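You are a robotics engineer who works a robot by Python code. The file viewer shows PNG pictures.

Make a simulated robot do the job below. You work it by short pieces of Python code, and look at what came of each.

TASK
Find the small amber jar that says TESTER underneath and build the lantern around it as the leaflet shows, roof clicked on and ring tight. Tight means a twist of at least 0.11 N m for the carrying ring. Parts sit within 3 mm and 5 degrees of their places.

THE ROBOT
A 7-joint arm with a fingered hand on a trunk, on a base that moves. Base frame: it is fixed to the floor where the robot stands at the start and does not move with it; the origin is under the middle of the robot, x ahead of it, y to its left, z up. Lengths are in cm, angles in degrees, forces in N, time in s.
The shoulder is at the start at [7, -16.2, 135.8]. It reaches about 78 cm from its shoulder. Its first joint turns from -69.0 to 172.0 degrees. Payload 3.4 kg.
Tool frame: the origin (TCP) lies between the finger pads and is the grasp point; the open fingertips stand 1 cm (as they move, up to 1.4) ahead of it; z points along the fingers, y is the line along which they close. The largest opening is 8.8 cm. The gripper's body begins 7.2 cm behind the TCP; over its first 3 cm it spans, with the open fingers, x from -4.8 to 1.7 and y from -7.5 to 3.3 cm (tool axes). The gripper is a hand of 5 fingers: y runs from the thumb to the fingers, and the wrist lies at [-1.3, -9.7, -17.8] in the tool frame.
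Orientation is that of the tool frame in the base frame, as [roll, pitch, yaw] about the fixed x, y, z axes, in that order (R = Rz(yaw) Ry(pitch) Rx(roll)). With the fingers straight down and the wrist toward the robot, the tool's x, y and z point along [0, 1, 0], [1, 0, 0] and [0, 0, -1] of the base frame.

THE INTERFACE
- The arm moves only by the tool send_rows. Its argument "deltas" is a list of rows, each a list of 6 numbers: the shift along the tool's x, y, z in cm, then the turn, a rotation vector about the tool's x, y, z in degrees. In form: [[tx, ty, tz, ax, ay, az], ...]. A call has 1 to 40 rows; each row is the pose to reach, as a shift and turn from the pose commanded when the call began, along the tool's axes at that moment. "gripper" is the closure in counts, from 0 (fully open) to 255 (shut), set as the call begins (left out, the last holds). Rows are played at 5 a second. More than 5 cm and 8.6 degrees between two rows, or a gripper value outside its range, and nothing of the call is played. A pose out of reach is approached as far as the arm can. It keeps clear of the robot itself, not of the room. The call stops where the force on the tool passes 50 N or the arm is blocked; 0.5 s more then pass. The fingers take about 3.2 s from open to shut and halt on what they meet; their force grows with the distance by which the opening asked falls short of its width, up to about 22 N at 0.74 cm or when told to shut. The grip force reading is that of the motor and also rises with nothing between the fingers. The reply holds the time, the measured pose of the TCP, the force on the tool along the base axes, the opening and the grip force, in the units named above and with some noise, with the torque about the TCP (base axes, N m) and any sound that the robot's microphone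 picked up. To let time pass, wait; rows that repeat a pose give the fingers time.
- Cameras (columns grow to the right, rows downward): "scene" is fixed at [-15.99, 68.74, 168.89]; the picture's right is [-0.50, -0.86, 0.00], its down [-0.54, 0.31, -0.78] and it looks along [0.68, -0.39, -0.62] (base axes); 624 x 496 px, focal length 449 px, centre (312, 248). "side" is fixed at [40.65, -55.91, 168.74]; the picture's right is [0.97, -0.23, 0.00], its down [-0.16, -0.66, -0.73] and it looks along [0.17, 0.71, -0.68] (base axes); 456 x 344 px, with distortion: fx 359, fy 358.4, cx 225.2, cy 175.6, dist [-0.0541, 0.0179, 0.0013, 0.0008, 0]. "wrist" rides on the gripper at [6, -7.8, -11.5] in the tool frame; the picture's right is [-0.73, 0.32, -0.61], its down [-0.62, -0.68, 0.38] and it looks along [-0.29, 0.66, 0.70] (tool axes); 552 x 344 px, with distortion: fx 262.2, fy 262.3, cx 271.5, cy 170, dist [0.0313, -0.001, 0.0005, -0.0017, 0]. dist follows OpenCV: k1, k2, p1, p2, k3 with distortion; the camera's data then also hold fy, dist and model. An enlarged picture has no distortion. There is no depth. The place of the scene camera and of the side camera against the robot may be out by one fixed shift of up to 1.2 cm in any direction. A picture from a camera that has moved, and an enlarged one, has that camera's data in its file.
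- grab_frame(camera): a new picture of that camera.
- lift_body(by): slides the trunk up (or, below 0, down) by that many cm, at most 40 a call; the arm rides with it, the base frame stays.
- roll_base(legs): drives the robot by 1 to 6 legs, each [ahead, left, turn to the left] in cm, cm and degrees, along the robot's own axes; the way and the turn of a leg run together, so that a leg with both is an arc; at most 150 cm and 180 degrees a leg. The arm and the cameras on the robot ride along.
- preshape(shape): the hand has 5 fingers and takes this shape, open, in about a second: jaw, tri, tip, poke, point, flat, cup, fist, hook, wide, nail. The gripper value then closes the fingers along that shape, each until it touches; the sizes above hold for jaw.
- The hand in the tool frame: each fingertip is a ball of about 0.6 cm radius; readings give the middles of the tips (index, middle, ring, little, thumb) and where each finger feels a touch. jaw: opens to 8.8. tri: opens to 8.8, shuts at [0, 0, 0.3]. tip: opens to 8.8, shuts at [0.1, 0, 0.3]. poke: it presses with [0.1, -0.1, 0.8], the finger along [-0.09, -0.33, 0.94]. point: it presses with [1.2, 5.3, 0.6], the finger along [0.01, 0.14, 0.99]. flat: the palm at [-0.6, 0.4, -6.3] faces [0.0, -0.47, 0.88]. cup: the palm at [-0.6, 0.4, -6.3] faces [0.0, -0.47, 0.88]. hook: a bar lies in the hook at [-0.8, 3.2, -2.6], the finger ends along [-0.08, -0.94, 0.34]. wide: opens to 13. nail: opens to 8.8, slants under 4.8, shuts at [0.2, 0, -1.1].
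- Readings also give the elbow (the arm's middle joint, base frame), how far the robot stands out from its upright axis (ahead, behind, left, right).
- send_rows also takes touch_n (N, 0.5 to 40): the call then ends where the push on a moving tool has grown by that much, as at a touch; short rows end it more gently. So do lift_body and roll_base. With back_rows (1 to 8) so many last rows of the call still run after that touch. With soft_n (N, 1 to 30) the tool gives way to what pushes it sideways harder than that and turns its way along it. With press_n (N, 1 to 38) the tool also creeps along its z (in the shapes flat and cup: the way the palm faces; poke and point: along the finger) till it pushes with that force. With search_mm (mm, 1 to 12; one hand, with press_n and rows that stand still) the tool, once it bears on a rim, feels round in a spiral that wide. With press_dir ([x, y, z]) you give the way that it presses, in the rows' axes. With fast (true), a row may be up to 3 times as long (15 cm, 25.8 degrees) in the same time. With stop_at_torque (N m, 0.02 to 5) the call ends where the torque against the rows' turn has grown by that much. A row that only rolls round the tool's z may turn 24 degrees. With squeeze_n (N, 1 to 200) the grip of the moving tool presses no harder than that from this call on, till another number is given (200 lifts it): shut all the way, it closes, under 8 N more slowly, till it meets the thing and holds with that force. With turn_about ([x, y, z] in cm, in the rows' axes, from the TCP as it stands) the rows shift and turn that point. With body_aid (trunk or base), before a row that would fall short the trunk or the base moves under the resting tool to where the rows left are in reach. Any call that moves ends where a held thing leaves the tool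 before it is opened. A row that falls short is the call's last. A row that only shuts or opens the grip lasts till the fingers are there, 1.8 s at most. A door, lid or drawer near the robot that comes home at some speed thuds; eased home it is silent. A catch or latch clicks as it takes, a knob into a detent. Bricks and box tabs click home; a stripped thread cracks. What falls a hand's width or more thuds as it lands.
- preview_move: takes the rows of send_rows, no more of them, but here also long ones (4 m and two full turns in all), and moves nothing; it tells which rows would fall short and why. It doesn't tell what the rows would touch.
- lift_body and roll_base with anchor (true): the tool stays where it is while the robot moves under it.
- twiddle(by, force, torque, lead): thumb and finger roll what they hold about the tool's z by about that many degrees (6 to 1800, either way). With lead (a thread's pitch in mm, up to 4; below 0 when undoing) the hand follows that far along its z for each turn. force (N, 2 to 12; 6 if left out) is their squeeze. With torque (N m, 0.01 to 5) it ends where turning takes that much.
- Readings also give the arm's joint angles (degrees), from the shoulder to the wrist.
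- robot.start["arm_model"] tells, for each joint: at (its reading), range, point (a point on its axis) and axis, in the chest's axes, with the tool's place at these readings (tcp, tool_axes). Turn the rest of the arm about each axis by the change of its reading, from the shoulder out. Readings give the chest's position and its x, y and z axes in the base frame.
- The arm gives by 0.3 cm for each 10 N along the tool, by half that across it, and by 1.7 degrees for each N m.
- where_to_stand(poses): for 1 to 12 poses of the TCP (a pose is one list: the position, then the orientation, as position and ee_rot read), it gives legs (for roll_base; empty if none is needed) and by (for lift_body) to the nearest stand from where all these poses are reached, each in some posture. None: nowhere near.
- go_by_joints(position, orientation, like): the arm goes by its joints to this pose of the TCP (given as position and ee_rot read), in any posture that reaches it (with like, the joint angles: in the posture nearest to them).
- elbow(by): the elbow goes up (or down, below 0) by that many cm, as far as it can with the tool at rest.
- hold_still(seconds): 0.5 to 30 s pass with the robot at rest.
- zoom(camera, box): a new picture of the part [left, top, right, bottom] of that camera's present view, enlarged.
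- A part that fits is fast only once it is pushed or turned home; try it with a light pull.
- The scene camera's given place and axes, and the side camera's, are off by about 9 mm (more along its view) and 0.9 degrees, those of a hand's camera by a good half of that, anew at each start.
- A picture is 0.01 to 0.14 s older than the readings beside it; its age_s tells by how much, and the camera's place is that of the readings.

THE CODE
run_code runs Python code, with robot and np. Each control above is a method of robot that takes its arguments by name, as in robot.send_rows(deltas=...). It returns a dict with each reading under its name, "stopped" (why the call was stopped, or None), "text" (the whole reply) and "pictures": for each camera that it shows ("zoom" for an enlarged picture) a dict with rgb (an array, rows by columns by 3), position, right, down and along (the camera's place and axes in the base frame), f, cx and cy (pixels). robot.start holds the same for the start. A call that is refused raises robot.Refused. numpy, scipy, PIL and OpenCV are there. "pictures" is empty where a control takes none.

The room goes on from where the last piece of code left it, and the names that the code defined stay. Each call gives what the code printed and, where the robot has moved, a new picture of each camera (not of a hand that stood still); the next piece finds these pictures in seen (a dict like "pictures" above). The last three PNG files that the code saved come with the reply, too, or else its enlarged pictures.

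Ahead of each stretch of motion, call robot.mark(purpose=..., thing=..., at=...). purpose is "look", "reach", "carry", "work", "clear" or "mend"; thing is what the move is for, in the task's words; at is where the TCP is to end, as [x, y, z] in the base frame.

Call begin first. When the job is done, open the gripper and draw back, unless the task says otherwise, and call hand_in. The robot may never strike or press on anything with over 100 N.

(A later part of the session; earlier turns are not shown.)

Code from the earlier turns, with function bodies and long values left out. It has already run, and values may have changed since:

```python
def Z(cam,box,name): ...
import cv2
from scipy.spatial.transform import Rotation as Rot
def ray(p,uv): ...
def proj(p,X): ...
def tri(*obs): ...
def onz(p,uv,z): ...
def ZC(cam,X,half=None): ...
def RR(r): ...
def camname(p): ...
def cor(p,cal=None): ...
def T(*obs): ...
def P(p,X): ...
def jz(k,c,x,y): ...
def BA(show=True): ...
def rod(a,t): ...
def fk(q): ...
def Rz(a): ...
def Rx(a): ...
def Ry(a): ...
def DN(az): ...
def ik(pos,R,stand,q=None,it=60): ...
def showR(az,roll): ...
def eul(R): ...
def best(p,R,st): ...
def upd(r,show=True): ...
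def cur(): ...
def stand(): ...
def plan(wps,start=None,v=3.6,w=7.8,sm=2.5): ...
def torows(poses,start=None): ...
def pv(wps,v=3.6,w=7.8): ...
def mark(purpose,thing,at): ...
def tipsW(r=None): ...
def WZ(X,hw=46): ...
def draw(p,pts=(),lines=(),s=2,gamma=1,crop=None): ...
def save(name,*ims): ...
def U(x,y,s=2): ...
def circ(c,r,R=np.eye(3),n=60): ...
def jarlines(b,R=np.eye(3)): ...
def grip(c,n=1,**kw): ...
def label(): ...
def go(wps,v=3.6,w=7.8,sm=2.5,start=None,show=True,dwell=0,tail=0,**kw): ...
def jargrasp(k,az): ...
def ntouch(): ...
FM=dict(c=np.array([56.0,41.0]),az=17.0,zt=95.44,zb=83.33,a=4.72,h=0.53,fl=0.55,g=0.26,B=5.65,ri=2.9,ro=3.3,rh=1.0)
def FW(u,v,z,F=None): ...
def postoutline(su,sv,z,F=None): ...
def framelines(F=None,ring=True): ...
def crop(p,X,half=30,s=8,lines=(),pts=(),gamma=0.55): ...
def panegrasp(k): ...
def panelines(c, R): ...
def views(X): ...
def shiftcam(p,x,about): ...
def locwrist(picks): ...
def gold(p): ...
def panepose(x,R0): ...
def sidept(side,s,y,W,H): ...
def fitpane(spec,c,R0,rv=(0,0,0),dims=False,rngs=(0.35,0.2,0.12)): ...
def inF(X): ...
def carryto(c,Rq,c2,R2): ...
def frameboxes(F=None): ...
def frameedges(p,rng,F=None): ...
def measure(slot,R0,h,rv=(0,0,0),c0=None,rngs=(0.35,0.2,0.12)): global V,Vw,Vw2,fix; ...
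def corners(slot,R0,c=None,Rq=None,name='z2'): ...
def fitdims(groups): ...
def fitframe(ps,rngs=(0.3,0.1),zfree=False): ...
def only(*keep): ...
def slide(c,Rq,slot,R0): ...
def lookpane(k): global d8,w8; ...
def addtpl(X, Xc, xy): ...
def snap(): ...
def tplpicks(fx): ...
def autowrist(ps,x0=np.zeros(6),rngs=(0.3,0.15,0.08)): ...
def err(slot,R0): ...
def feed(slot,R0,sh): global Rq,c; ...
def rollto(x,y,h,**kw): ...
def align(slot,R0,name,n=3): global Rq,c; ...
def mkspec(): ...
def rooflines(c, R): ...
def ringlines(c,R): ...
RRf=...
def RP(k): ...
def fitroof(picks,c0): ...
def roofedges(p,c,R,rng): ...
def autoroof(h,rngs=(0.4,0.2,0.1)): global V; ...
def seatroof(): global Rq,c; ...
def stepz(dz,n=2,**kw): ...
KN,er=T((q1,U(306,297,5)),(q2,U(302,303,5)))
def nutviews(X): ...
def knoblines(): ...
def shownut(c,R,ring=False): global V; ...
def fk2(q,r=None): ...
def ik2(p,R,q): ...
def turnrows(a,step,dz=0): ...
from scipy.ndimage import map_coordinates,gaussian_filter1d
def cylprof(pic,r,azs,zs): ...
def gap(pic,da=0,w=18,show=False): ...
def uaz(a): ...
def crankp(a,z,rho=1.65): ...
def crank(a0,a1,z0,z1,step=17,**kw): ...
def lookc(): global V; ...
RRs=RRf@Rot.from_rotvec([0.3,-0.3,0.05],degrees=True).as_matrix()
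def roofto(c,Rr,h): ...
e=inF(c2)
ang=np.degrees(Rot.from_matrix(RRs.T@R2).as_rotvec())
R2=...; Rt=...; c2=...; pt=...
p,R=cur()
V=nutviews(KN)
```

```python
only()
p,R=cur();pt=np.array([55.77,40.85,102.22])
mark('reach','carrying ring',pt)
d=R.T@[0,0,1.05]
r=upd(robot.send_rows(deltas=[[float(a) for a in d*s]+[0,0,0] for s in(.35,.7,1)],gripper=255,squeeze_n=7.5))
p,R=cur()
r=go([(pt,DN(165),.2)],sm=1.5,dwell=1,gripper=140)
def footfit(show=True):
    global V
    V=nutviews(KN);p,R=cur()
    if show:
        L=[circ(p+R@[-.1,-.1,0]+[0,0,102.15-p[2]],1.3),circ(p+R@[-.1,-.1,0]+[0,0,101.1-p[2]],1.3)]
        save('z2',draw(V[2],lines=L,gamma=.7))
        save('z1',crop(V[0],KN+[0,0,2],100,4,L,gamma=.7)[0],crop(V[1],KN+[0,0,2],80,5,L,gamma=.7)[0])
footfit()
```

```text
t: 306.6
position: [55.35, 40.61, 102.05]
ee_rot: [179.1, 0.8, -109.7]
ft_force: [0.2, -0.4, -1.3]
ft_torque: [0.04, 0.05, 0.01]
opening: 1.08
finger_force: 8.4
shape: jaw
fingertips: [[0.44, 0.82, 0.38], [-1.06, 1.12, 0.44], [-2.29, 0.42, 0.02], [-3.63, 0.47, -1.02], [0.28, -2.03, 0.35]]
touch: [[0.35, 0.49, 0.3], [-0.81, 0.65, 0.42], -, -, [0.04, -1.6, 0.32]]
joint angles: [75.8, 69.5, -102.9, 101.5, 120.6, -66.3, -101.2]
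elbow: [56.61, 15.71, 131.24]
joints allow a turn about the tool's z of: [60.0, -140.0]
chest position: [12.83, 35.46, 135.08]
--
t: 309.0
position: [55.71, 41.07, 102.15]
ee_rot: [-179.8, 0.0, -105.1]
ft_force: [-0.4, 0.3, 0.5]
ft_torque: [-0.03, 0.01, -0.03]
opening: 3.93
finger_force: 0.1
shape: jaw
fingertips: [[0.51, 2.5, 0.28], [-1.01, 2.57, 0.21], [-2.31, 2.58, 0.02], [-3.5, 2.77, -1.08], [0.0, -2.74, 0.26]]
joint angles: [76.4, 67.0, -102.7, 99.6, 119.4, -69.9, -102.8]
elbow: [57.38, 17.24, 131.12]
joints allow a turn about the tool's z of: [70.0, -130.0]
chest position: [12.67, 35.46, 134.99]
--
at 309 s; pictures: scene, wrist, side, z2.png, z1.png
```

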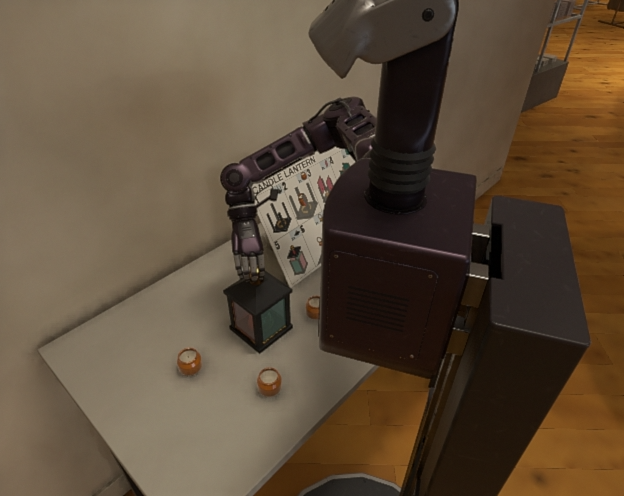

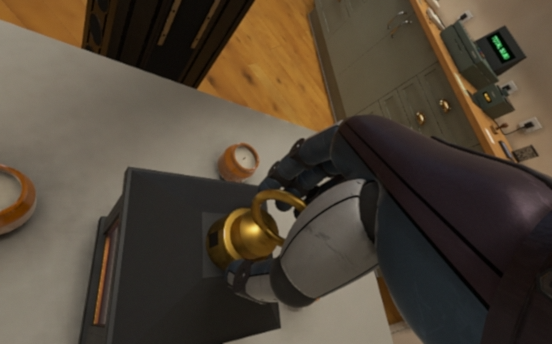

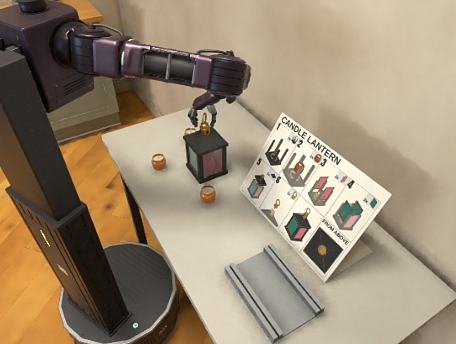

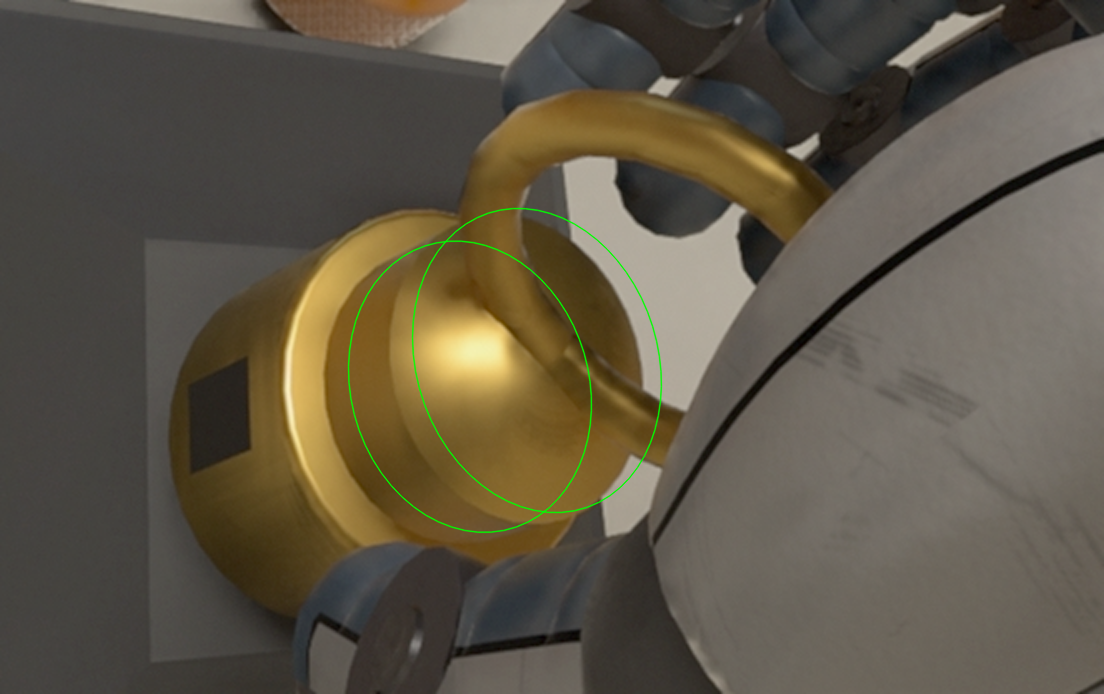

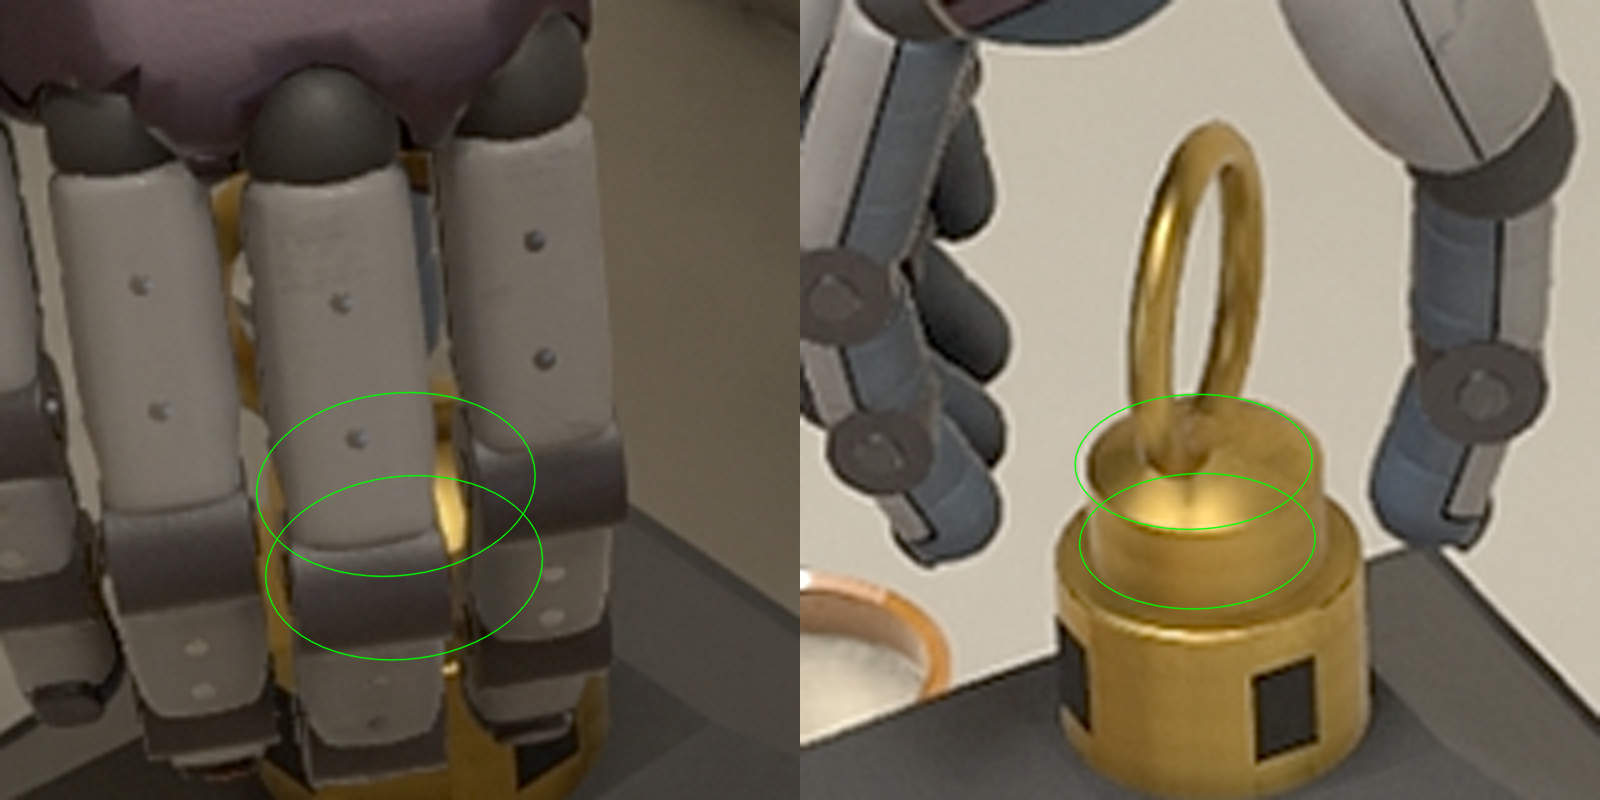

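```python
only()
x=autoroof(-0.72)
p,R=cur();mark('reach','carrying ring',p+R@[.12,-.15,0])
r=upd(robot.send_rows(deltas=[[.12,-.15,-.02,0,0,0]]*7,gripper=255,squeeze_n=7.5))
if ntouch()>=2 and np.hypot(*r['ft_force'][:2])<3:
    p,R=cur();mark('work','roof',p+[0,0,.3])
    r=upd(robot.send_rows(deltas=[[0]*6,[0]*6,[0,0,-.12,0,0,0],[0,0,-.25,0,0,0],[0,0,-.25,0,0,0],[0,0,-.25,0,0,0]],gripper=255,squeeze_n=14))
x=autoroof(-0.72)
footfit()
```

```text
roof [-0.01  0.   -0.74] [ 0.52 -0.42  0.29] 155 0.022595914486684222
t: 310.8
position: [55.78, 40.7, 102.03]
ee_rot: [-179.8, 0.0, -105.1]
ft_force: [1.4, -0.2, 0.0]
mean force: [0.31, -0.44, 0.3]
ft_torque: [-0.01, 0.05, 0.01]
opening: 1.77
finger_force: 7.0
shape: jaw
fingertips: [[0.49, 1.44, 0.23], [-0.93, 1.36, 0.42], [-2.33, 0.88, 0.02], [-3.57, 1.14, -1.07], [-0.01, -1.69, 0.15]]
touch: [[0.38, 1.07, 0.36], [-0.71, 1.08, 0.47], -, -, [0.01, -1.25, 0.22]]
joint angles: [76.4, 67.3, -102.6, 99.6, 119.5, -70.1, -103.1]
elbow: [56.97, 17.29, 131.18]
joints allow a turn about the tool's z of: [70.0, -130.0]
chest position: [12.7, 35.45, 134.99]
--
t: 312.1
position: [55.9, 40.65, 102.29]
ee_rot: [-179.8, -0.1, -105.1]
ft_force: [0.4, -2.3, -6.0]
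mean force: [1.31, -1.8, -5.79]
ft_torque: [0.0, 0.03, 0.05]
opening: 1.55
finger_force: 13.7
shape: jaw
fingertips: [[0.39, 1.44, 0.45], [-0.93, 1.36, 0.42], [-2.33, 0.88, 0.02], [-3.57, 1.14, -1.07], [0.02, -1.65, 0.38]]
touch: [[0.27, 1.15, 0.29], [-0.76, 1.21, 0.29], -, -, [0.02, -1.34, 0.22]]
joint angles: [76.5, 67.4, -102.5, 99.8, 119.4, -70.3, -102.8]
elbow: [57.26, 16.91, 131.07]
joints allow a turn about the tool's z of: [70.0, -130.0]
chest position: [12.88, 35.4, 135.13]
--
roof [-0.02 -0.02 -0.71] [ 0.39 -0.44  0.2 ] 162 0.021009987269282028
at 312 s; pictures: scene, wrist, side, z2.png, z1.png
```

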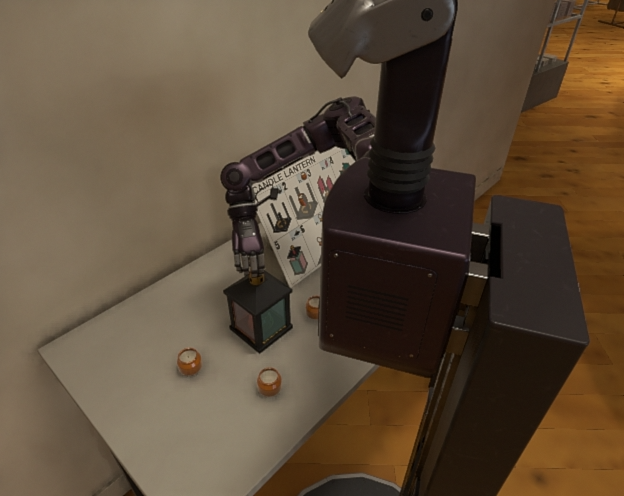

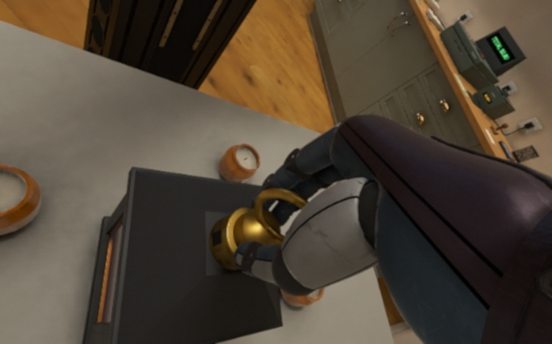

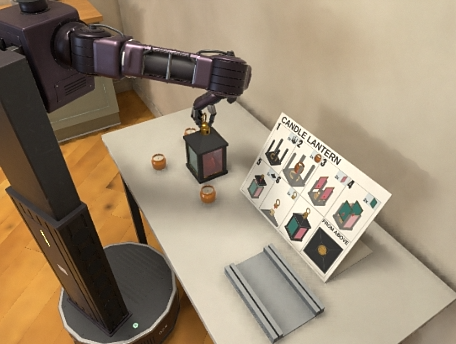

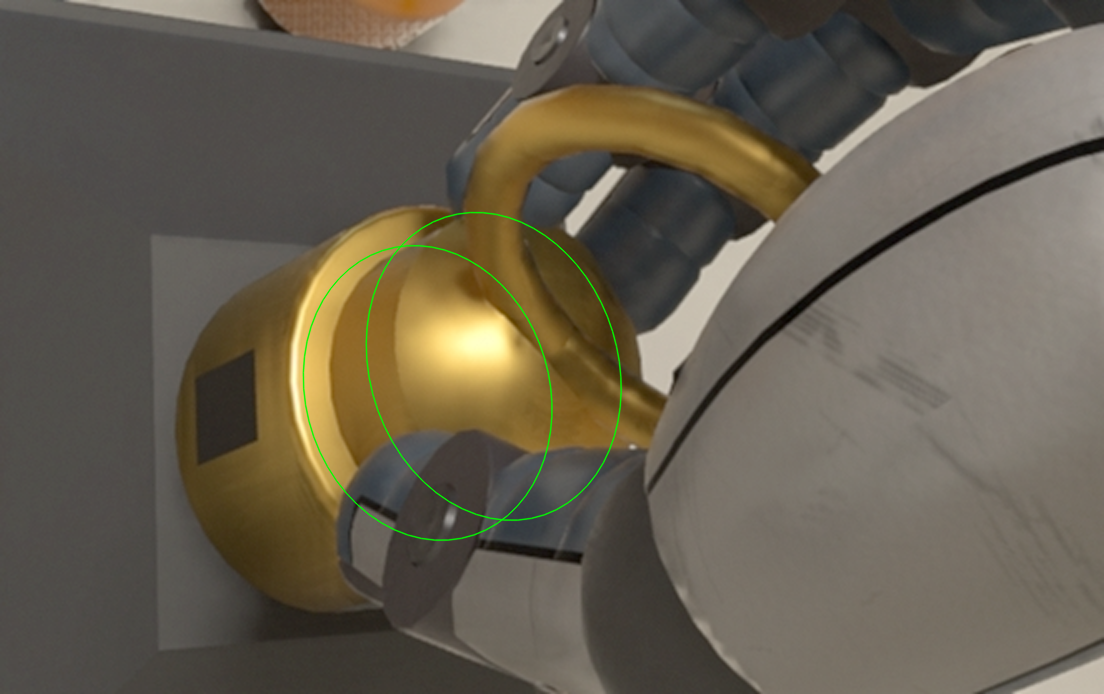

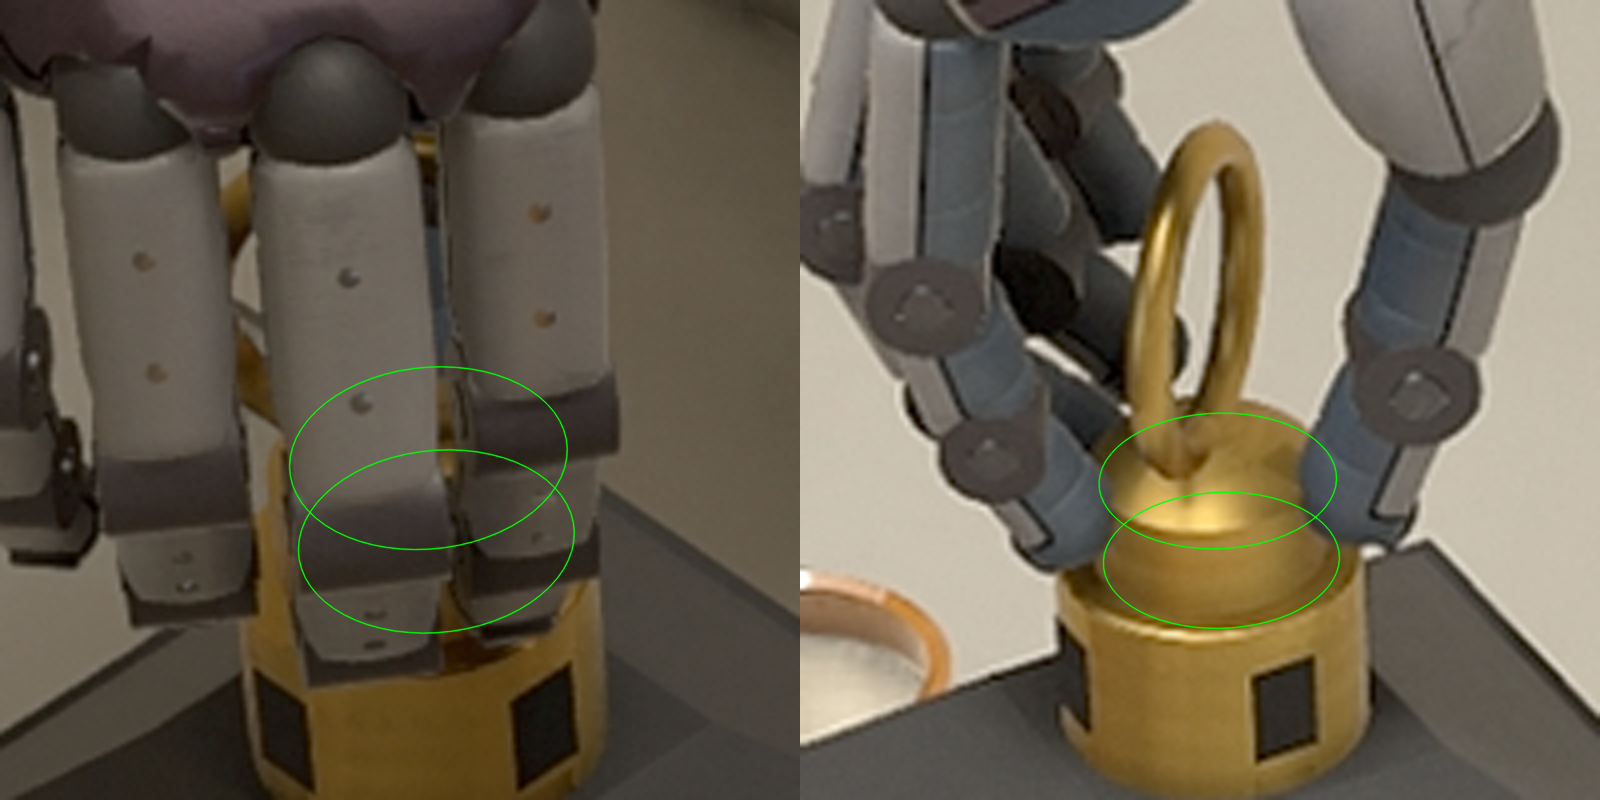

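```python
only()
p,R=cur();mark('work','roof',p+[0,0,.1])
r=stepz(0.1,2)
print(r['fingertips'],r['touch'],r['ft_torque'],'pop' in r['text'])
x=autoroof(-0.72);only()
```

```text
0.1 [55.91, 40.66, 102.31] [1.5, -2.6, -6.3] [1.03, -2.06, -6.8] None None
[[0.39, 1.44, 0.45], [-0.93, 1.36, 0.42], [-2.33, 0.88, 0.02], [-3.57, 1.14, -1.07], [0.02, -1.65, 0.38]] [[0.27, 1.22, 0.35], [-0.77, 1.19, 0.33], None, None, [-0.02, -1.33, 0.2]] [-0.03, 0.01, 0.0] False
roof [-0.02 -0.02 -0.72] [ 0.4  -0.45  0.21] 163 0.020552327606267046
at 313 s; pictures: scene, wrist, side, 804_zoom.png, 805_zoom.png, 806_zoom.png
```

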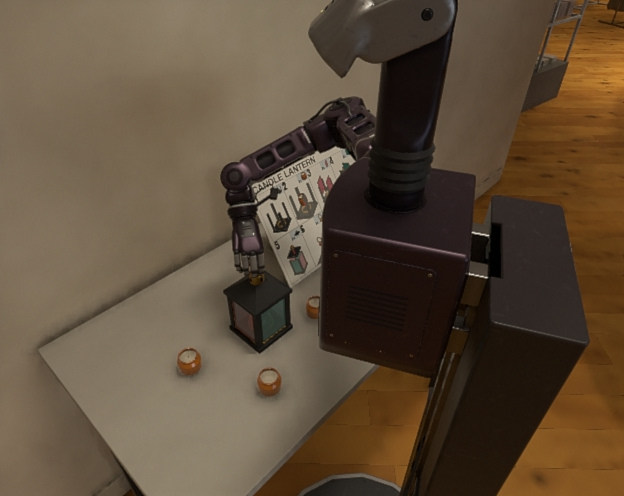

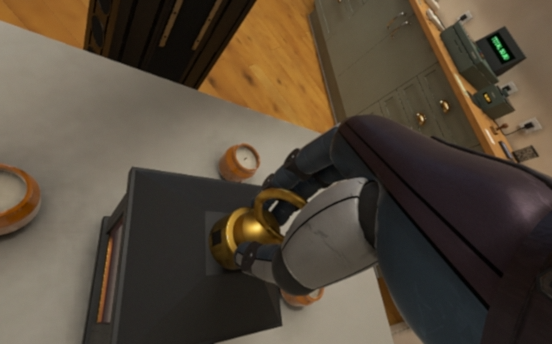

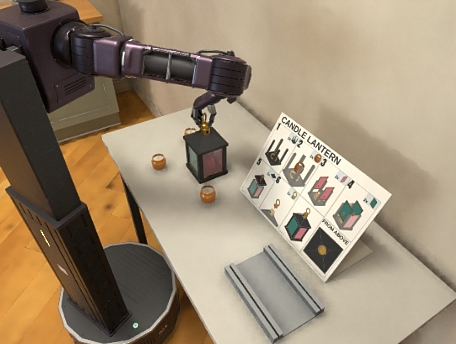

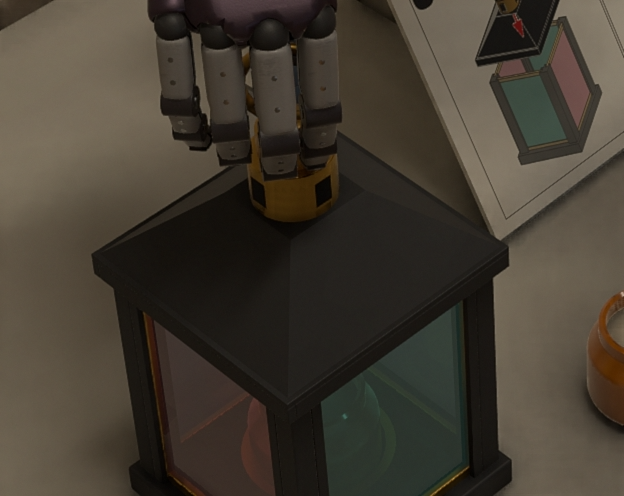

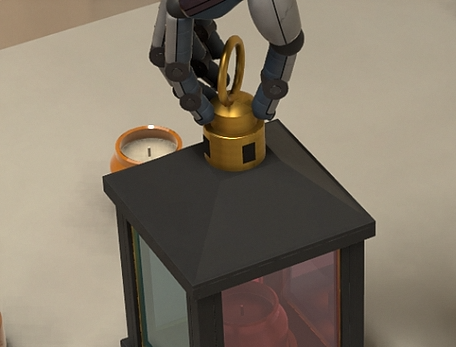

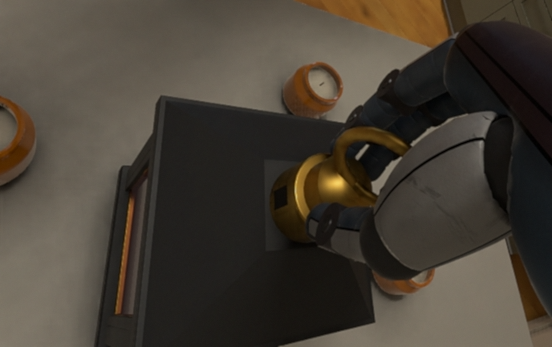

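```python
only()
p,R=cur();mark('work','carrying ring',p-[0,0,.2])
r=upd(robot.send_rows(deltas=[[0,0,.18,0,0,0],[0,0,.36,0,0,0]]))
NT=np.array([-.22,.03,.3])
def tq(r):
    R=RR(r);arm=R@NT/100
    return float((np.array(r['ft_torque'])-np.cross(arm,r['ft_force']))[2])
VA=nutviews(KN)
r=upd(robot.send_rows(deltas=turnrows(40,2),turn_about=[float(a) for a in NT],stop_at_torque=0.15))
print('twist',tq(r))
V=nutviews(KN);print(gap(V[1]))
save('z2',crop(VA[1],KN+[0,0,2],80,5,gamma=.7)[0],crop(V[1],KN+[0,0,2],80,5,gamma=.7)[0]);save('z3',draw(V[2],gamma=.7))
```

```text
t: 313.6
position: [55.93, 40.66, 102.21]
ee_rot: [-179.8, 0.0, -105.1]
ft_force: [2.0, -2.1, 0.6]
ft_torque: [-0.01, 0.03, 0.02]
opening: 1.53
finger_force: 13.8
shape: jaw
fingertips: [[0.39, 1.44, 0.45], [-0.94, 1.38, 0.3], [-2.33, 0.88, 0.02], [-3.57, 1.14, -1.07], [0.02, -1.65, 0.38]]
touch: [[0.26, 1.08, 0.35], [-0.87, 1.11, 0.33], -, -, [0.04, -1.31, 0.25]]
joint angles: [76.3, 67.2, -102.5, 99.6, 119.4, -70.2, -103.0]
elbow: [56.82, 17.27, 131.19]
joints allow a turn about the tool's z of: [70.0, -130.0]
chest position: [12.83, 35.36, 135.15]
--
t: 319.6
position: [55.54, 40.83, 102.3]
ee_rot: [180.0, 0.0, -144.8]
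ft_force: [-3.4, -3.3, 2.4]
ft_torque: [-0.01, -0.02, 0.05]
opening: 1.3
finger_force: 14.0
shape: jaw
fingertips: [[0.49, 0.65, 0.12], [-0.91, 1.26, 0.34], [-2.21, 0.68, 0.07], [-3.64, 0.97, -1.04], [0.49, -1.09, 0.22]]
touch: [[0.11, 0.35, 0.15], [-0.91, 0.89, 0.32], [-2.01, 0.51, -0.12], -, [0.16, -0.9, 0.14]]
joint angles: [72.5, 78.8, -101.5, 111.3, 114.0, -44.6, -70.3]
elbow: [54.64, 11.54, 131.9]
joints allow a turn about the tool's z of: [30.0, -170.0]
chest position: [12.65, 35.31, 135.14]
heard: pop
--
twist 0.05021660244765306
(np.float64(0.675), np.float64(1.575))
at 320 s; pictures: scene, wrist, side, z2.png, z3.png
```

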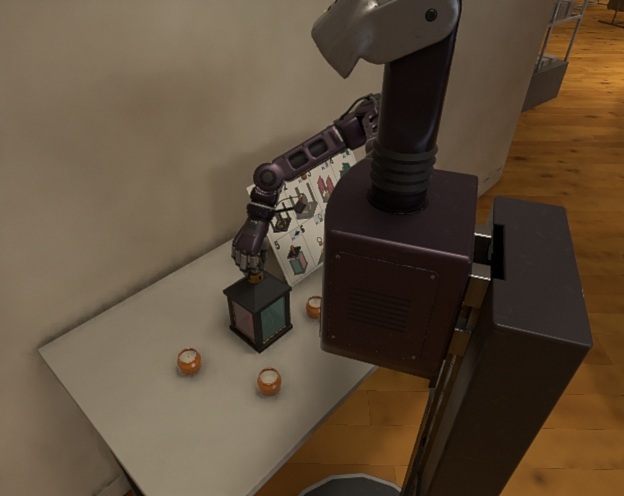

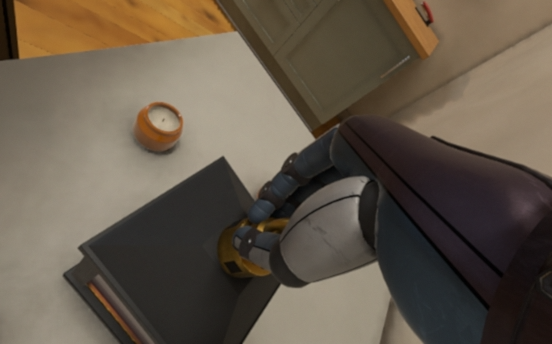

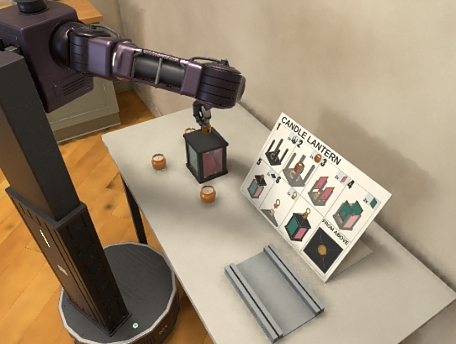

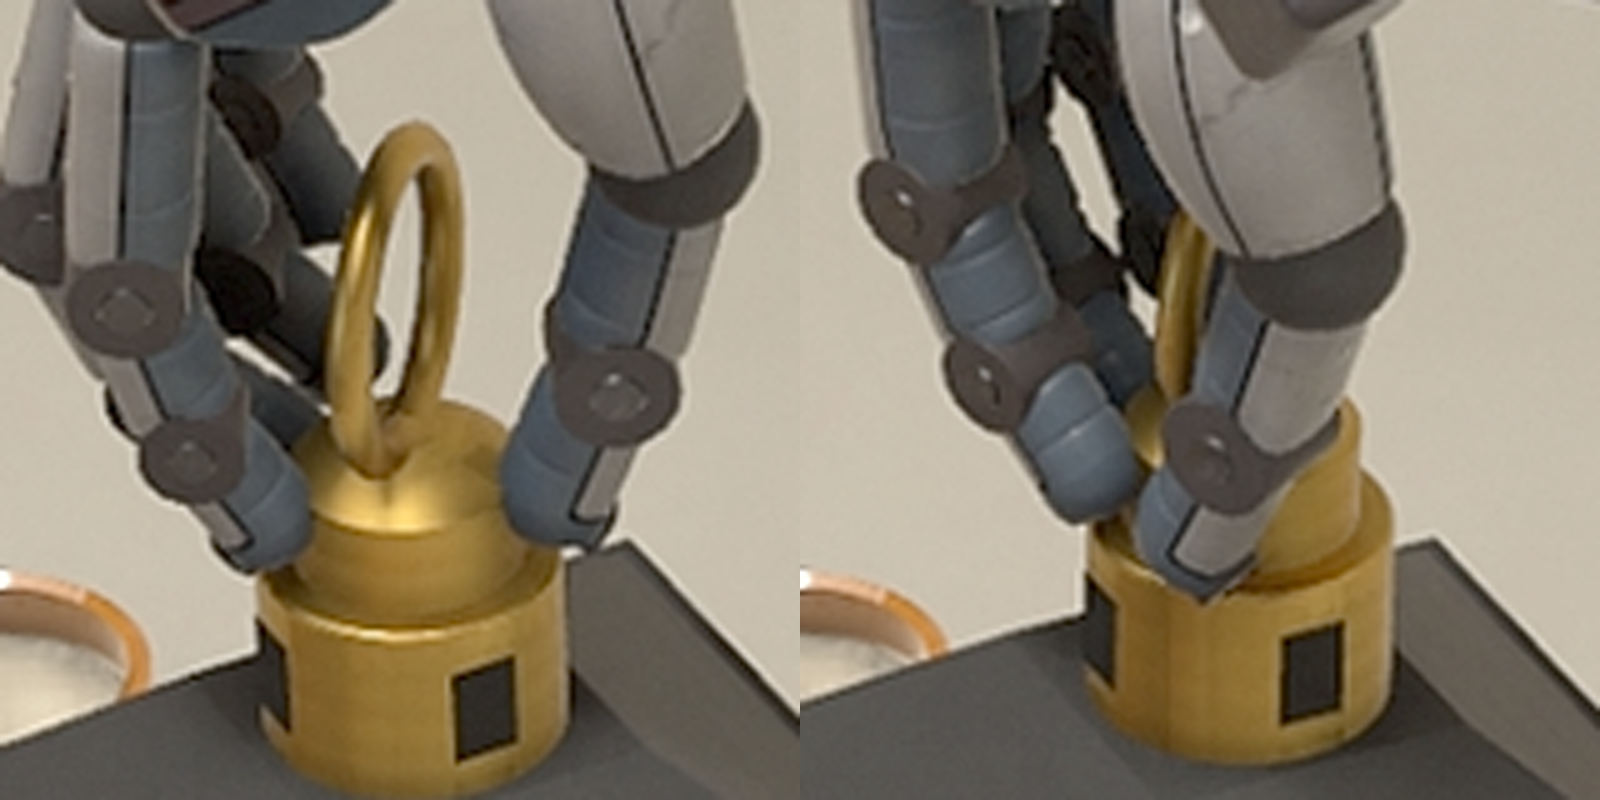

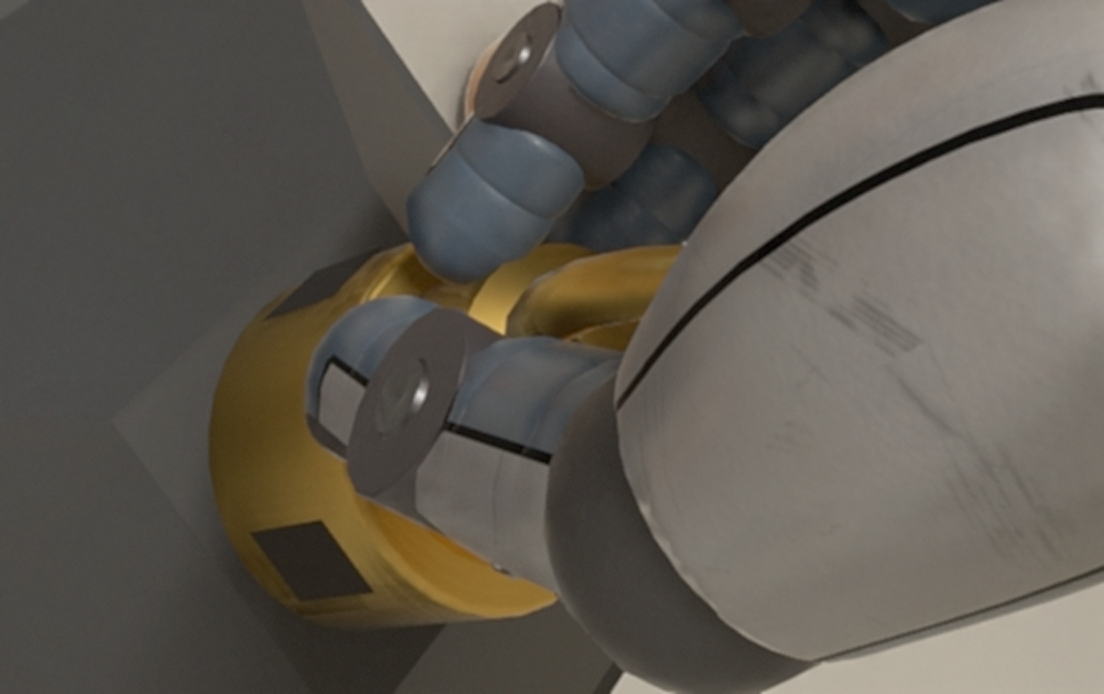

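```python
only()
x=autoroof(-0.5,rngs=(0.6,0.4,0.2,0.1))
save('z2',crop(ZC('scene',KN+[0,0,2]),KN+[0,0,2],100,4,gamma=.7)[0])
```

```text
roof [ 0.04  0.08 -0.43] [0.52 3.26 0.14] 153 0.016929579173936494
at 320 s; pictures: z1.png, z2.png
```

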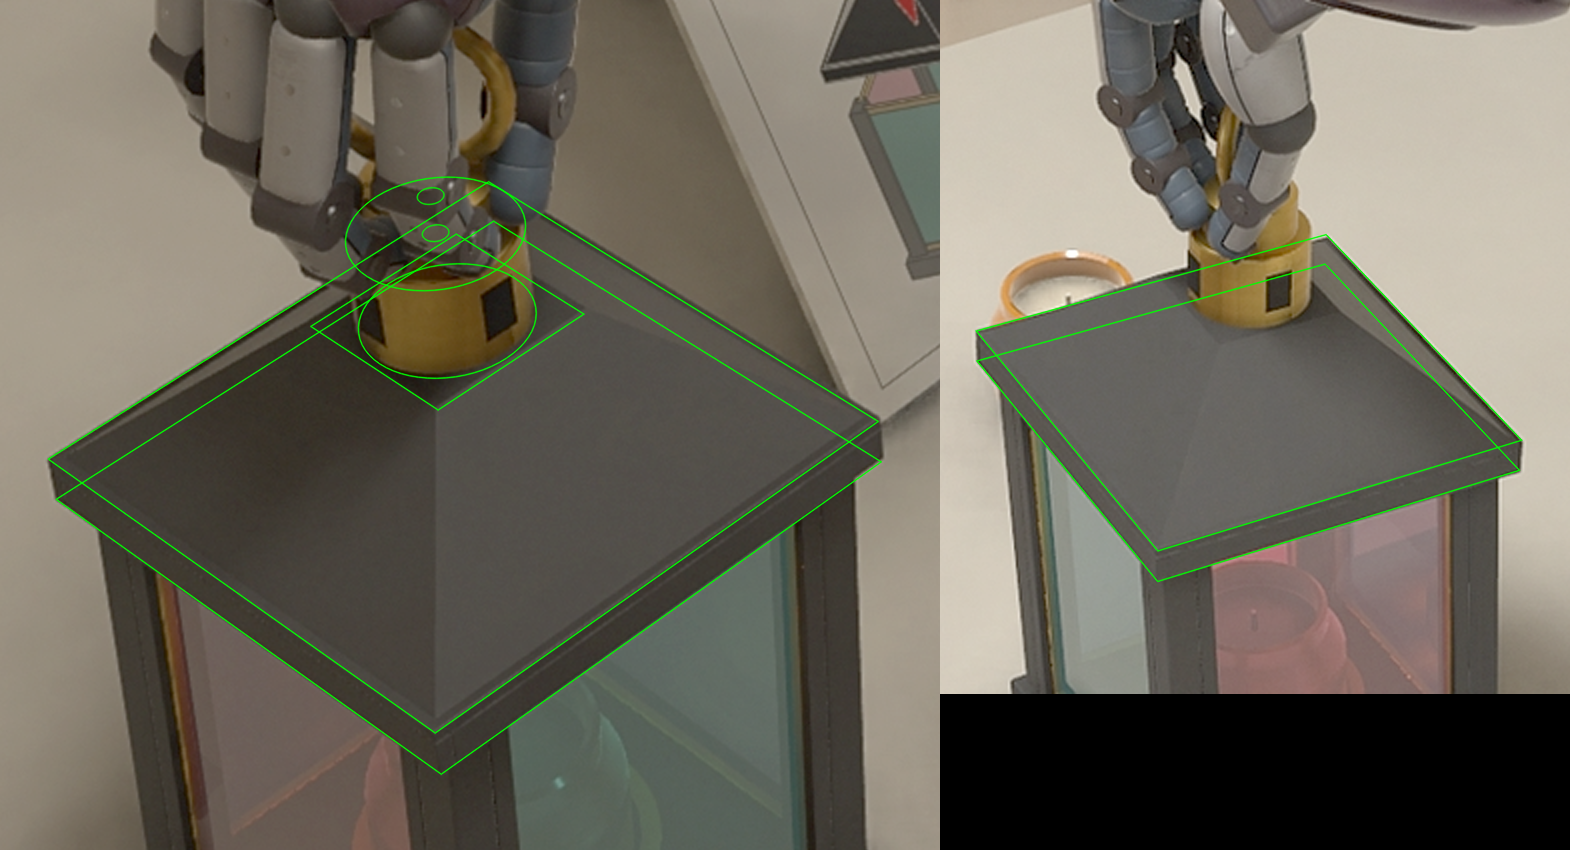

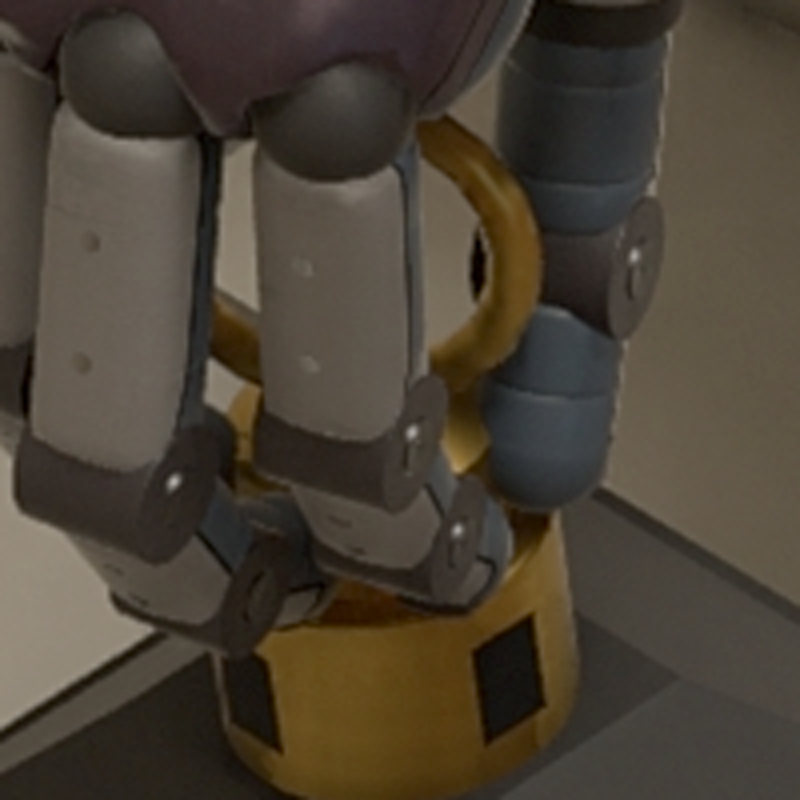

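```python
only()
Rg=DN(142);pt=np.array([55.95,40.95,102.22])-Rg@[-0.03,-0.1,0]
mark('mend','roof',pt)
r=go([(pt,Rg,.25)],sm=1.5,dwell=3,gripper=135,squeeze_n=7.5)
x=autoroof(-0.7)
footfit()
```

```text
t: 322.6
position: [56.08, 41.0, 102.04]
ee_rot: [-179.8, -0.2, -128.4]
ft_force: [0.0, 0.6, 0.1]
ft_torque: [-0.01, 0.0, 0.01]
opening: 4.19
finger_force: 0.0
shape: jaw
fingertips: [[0.52, 2.65, 0.22], [-0.88, 2.72, 0.21], [-2.31, 2.68, 0.05], [-3.7, 2.84, -0.97], [0.02, -2.66, 0.25]]
joint angles: [72.3, 73.4, -99.1, 104.4, 118.4, -57.0, -85.7]
elbow: [55.64, 13.78, 131.22]
joints allow a turn about the tool's z of: [40.0, -150.0]
chest position: [12.72, 35.39, 135.06]
--
roof [ 0.02  0.02 -0.62] [ 0.38 -0.47  0.1 ] 158 0.02221022864860894
at 323 s; pictures: scene, wrist, side, z2.png, z1.png
```

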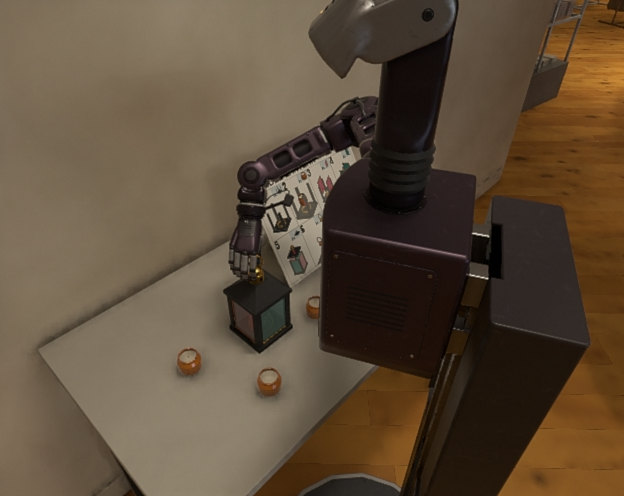

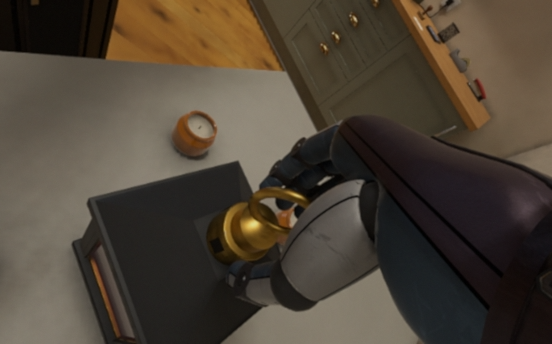

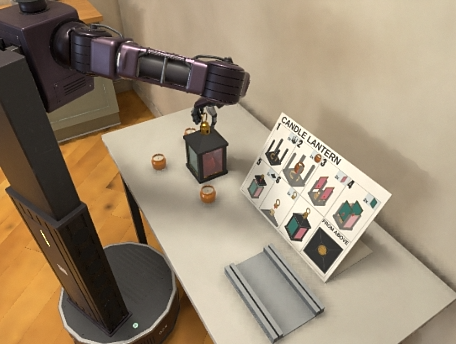

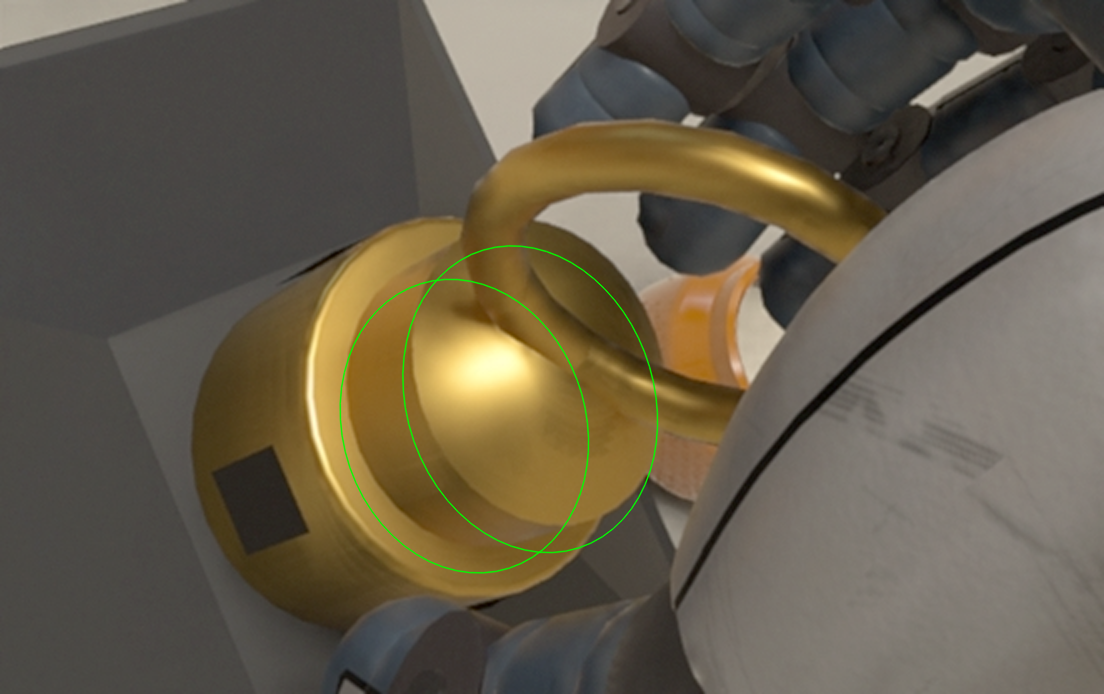

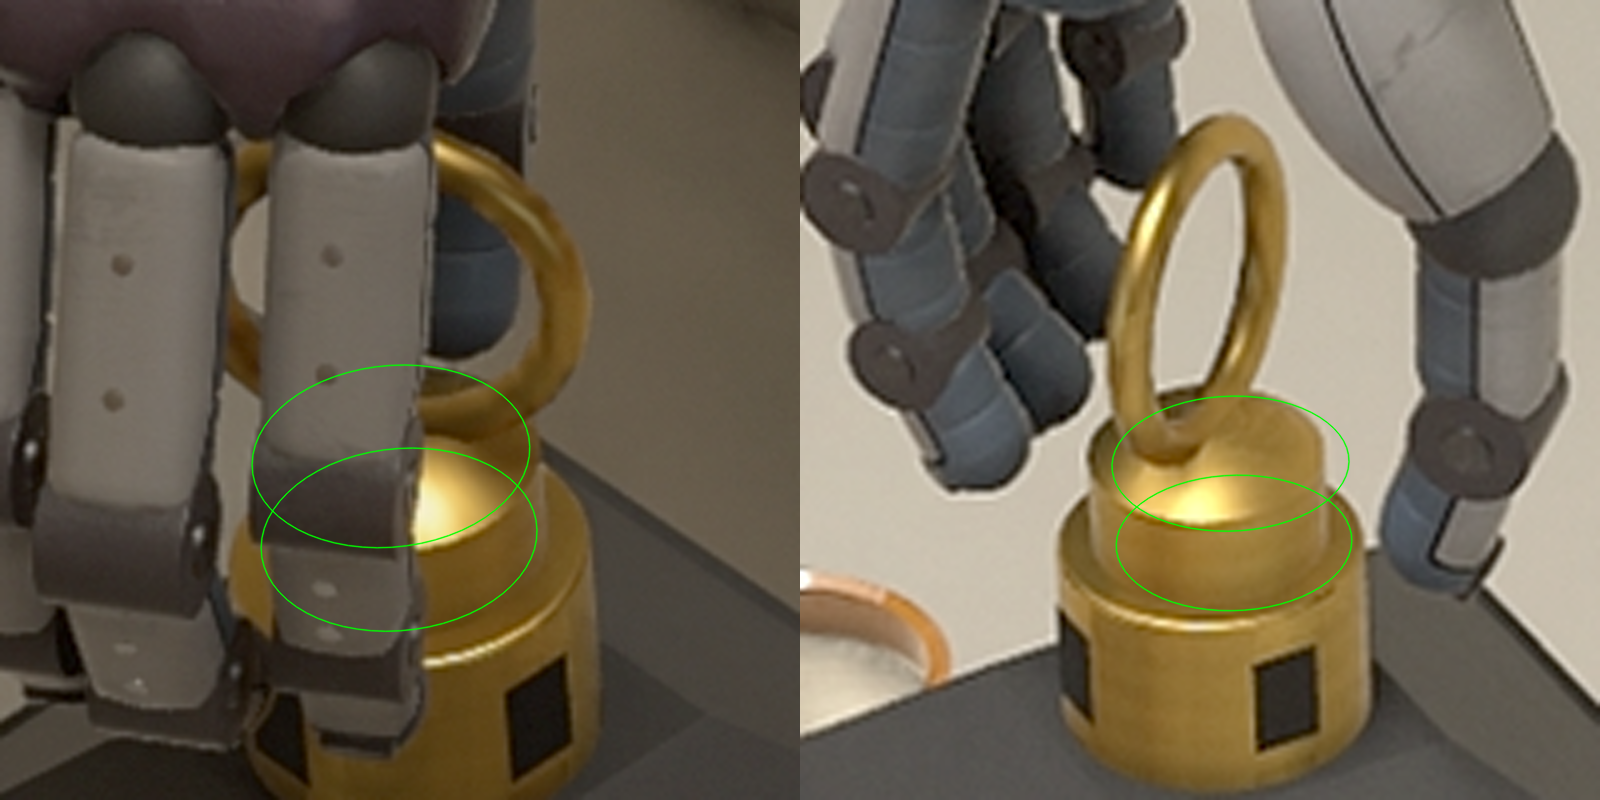

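```python
only()
def gold(pic):
    h=cv2.cvtColor(cv2.GaussianBlur(pic['rgb'],(0,0),0.8),cv2.COLOR_RGB2HSV).astype(float)
    m=((h[...,1]>135)&(h[...,0]>12)&(h[...,0]<30)).astype(np.float32);return cv2.GaussianBlur(m,(0,0),3)
def looppts(az,c,ts,Rr=1.7): return c+Rr*(np.cos(ts)[:,None]*uaz(az)+np.sin(ts)[:,None]*np.array([0,0,1.]))
def loopaz(pic,a0,dz=0.,rng=30):
    m=gold(pic);ts=np.radians(np.linspace(-15,195,80))
    def sc(x):
        uv=P(pic,looppts(x[0],KN+np.array(pic['right'])*x[1]+[0,0,3.27+dz+x[2]],ts));return -map_coordinates(m,[uv[:,1],uv[:,0]],order=1).mean()
    a=min(np.arange(a0-rng,a0+rng,1.),key=lambda a:sc([a,0,0]))
    from scipy.optimize import minimize
    s=minimize(sc,[a,0,0],method='Nelder-Mead',options=dict(initial_simplex=[[a,0,0],[a+2,0,0],[a,.05,0],[a,0,.05]]));return np.round(s.x,2),round(-s.fun,2)
print('loop before',loopaz(VA[1],60,rng=15),'now',loopaz(V[1],55,.1,15))
p,R=cur();mark('mend','roof',p)
r=upd(robot.send_rows(deltas=[[.05,.1,-.2,0,0,0]]*8,gripper=255,squeeze_n=7.5))
if ntouch()>=3 and np.hypot(*r['mean force'][:2])<2:
    r=upd(robot.send_rows(deltas=[[0]*6]*9,gripper=255,squeeze_n=11,press_n=21))
x=autoroof(-0.7)
footfit()
```

```text
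loop before (array([62.07, -0.04, -0.14]), np.float64(0.84)) now (array([53.84, -0.01, -0.02]), np.float64(0.8))
t: 324.5
position: [55.99, 41.01, 102.23]
ee_rot: [-179.7, -0.5, -128.5]
ft_force: [0.7, 0.0, -0.4]
mean force: [0.07, -0.29, 0.18]
ft_torque: [0.01, -0.02, 0.0]
opening: 1.92
finger_force: 7.4
shape: jaw
fingertips: [[0.5, 1.62, 0.28], [-0.92, 1.43, 0.34], [-2.24, 0.97, 0.05], [-3.62, 1.07, -1.0], [0.08, -1.7, 0.17]]
touch: [[0.49, 1.26, 0.18], [-0.58, 1.07, 0.32], -, -, [0.06, -1.23, 0.15]]
joint angles: [72.5, 73.8, -99.1, 105.1, 118.1, -57.0, -84.9]
elbow: [55.71, 14.01, 131.25]
joints allow a turn about the tool's z of: [40.0, -150.0]
chest position: [12.74, 35.37, 135.05]
--
t: 326.4
position: [55.81, 41.13, 101.93]
ee_rot: [179.9, 0.0, -128.3]
ft_force: [2.4, -0.8, 20.4]
mean force: [1.67, -0.68, 15.88]
ft_torque: [0.16, 0.1, 0.01]
opening: 1.82
finger_force: 11.4
shape: jaw
fingertips: [[0.5, 1.4, 0.33], [-0.89, 1.14, 0.22], [-2.35, 0.75, 0.05], [-3.65, 1.07, -0.98], [-0.12, -1.77, 0.21]]
touch: [[0.27, 1.29, 0.59], [-0.71, 0.88, 0.65], -, -, [0.02, -1.42, 0.13]]
joint angles: [71.3, 73.1, -98.8, 104.0, 118.7, -56.3, -86.4]
elbow: [55.67, 14.12, 130.76]
joints allow a turn about the tool's z of: [40.0, -150.0]
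chest position: [12.54, 35.36, 135.15]
heard: snap
--
roof [-0.07  0.04 -0.73] [ 0.41 -0.49  0.15] 166 0.016243918841581537
at 326 s; pictures: scene, wrist, side, z2.png, z1.png
```

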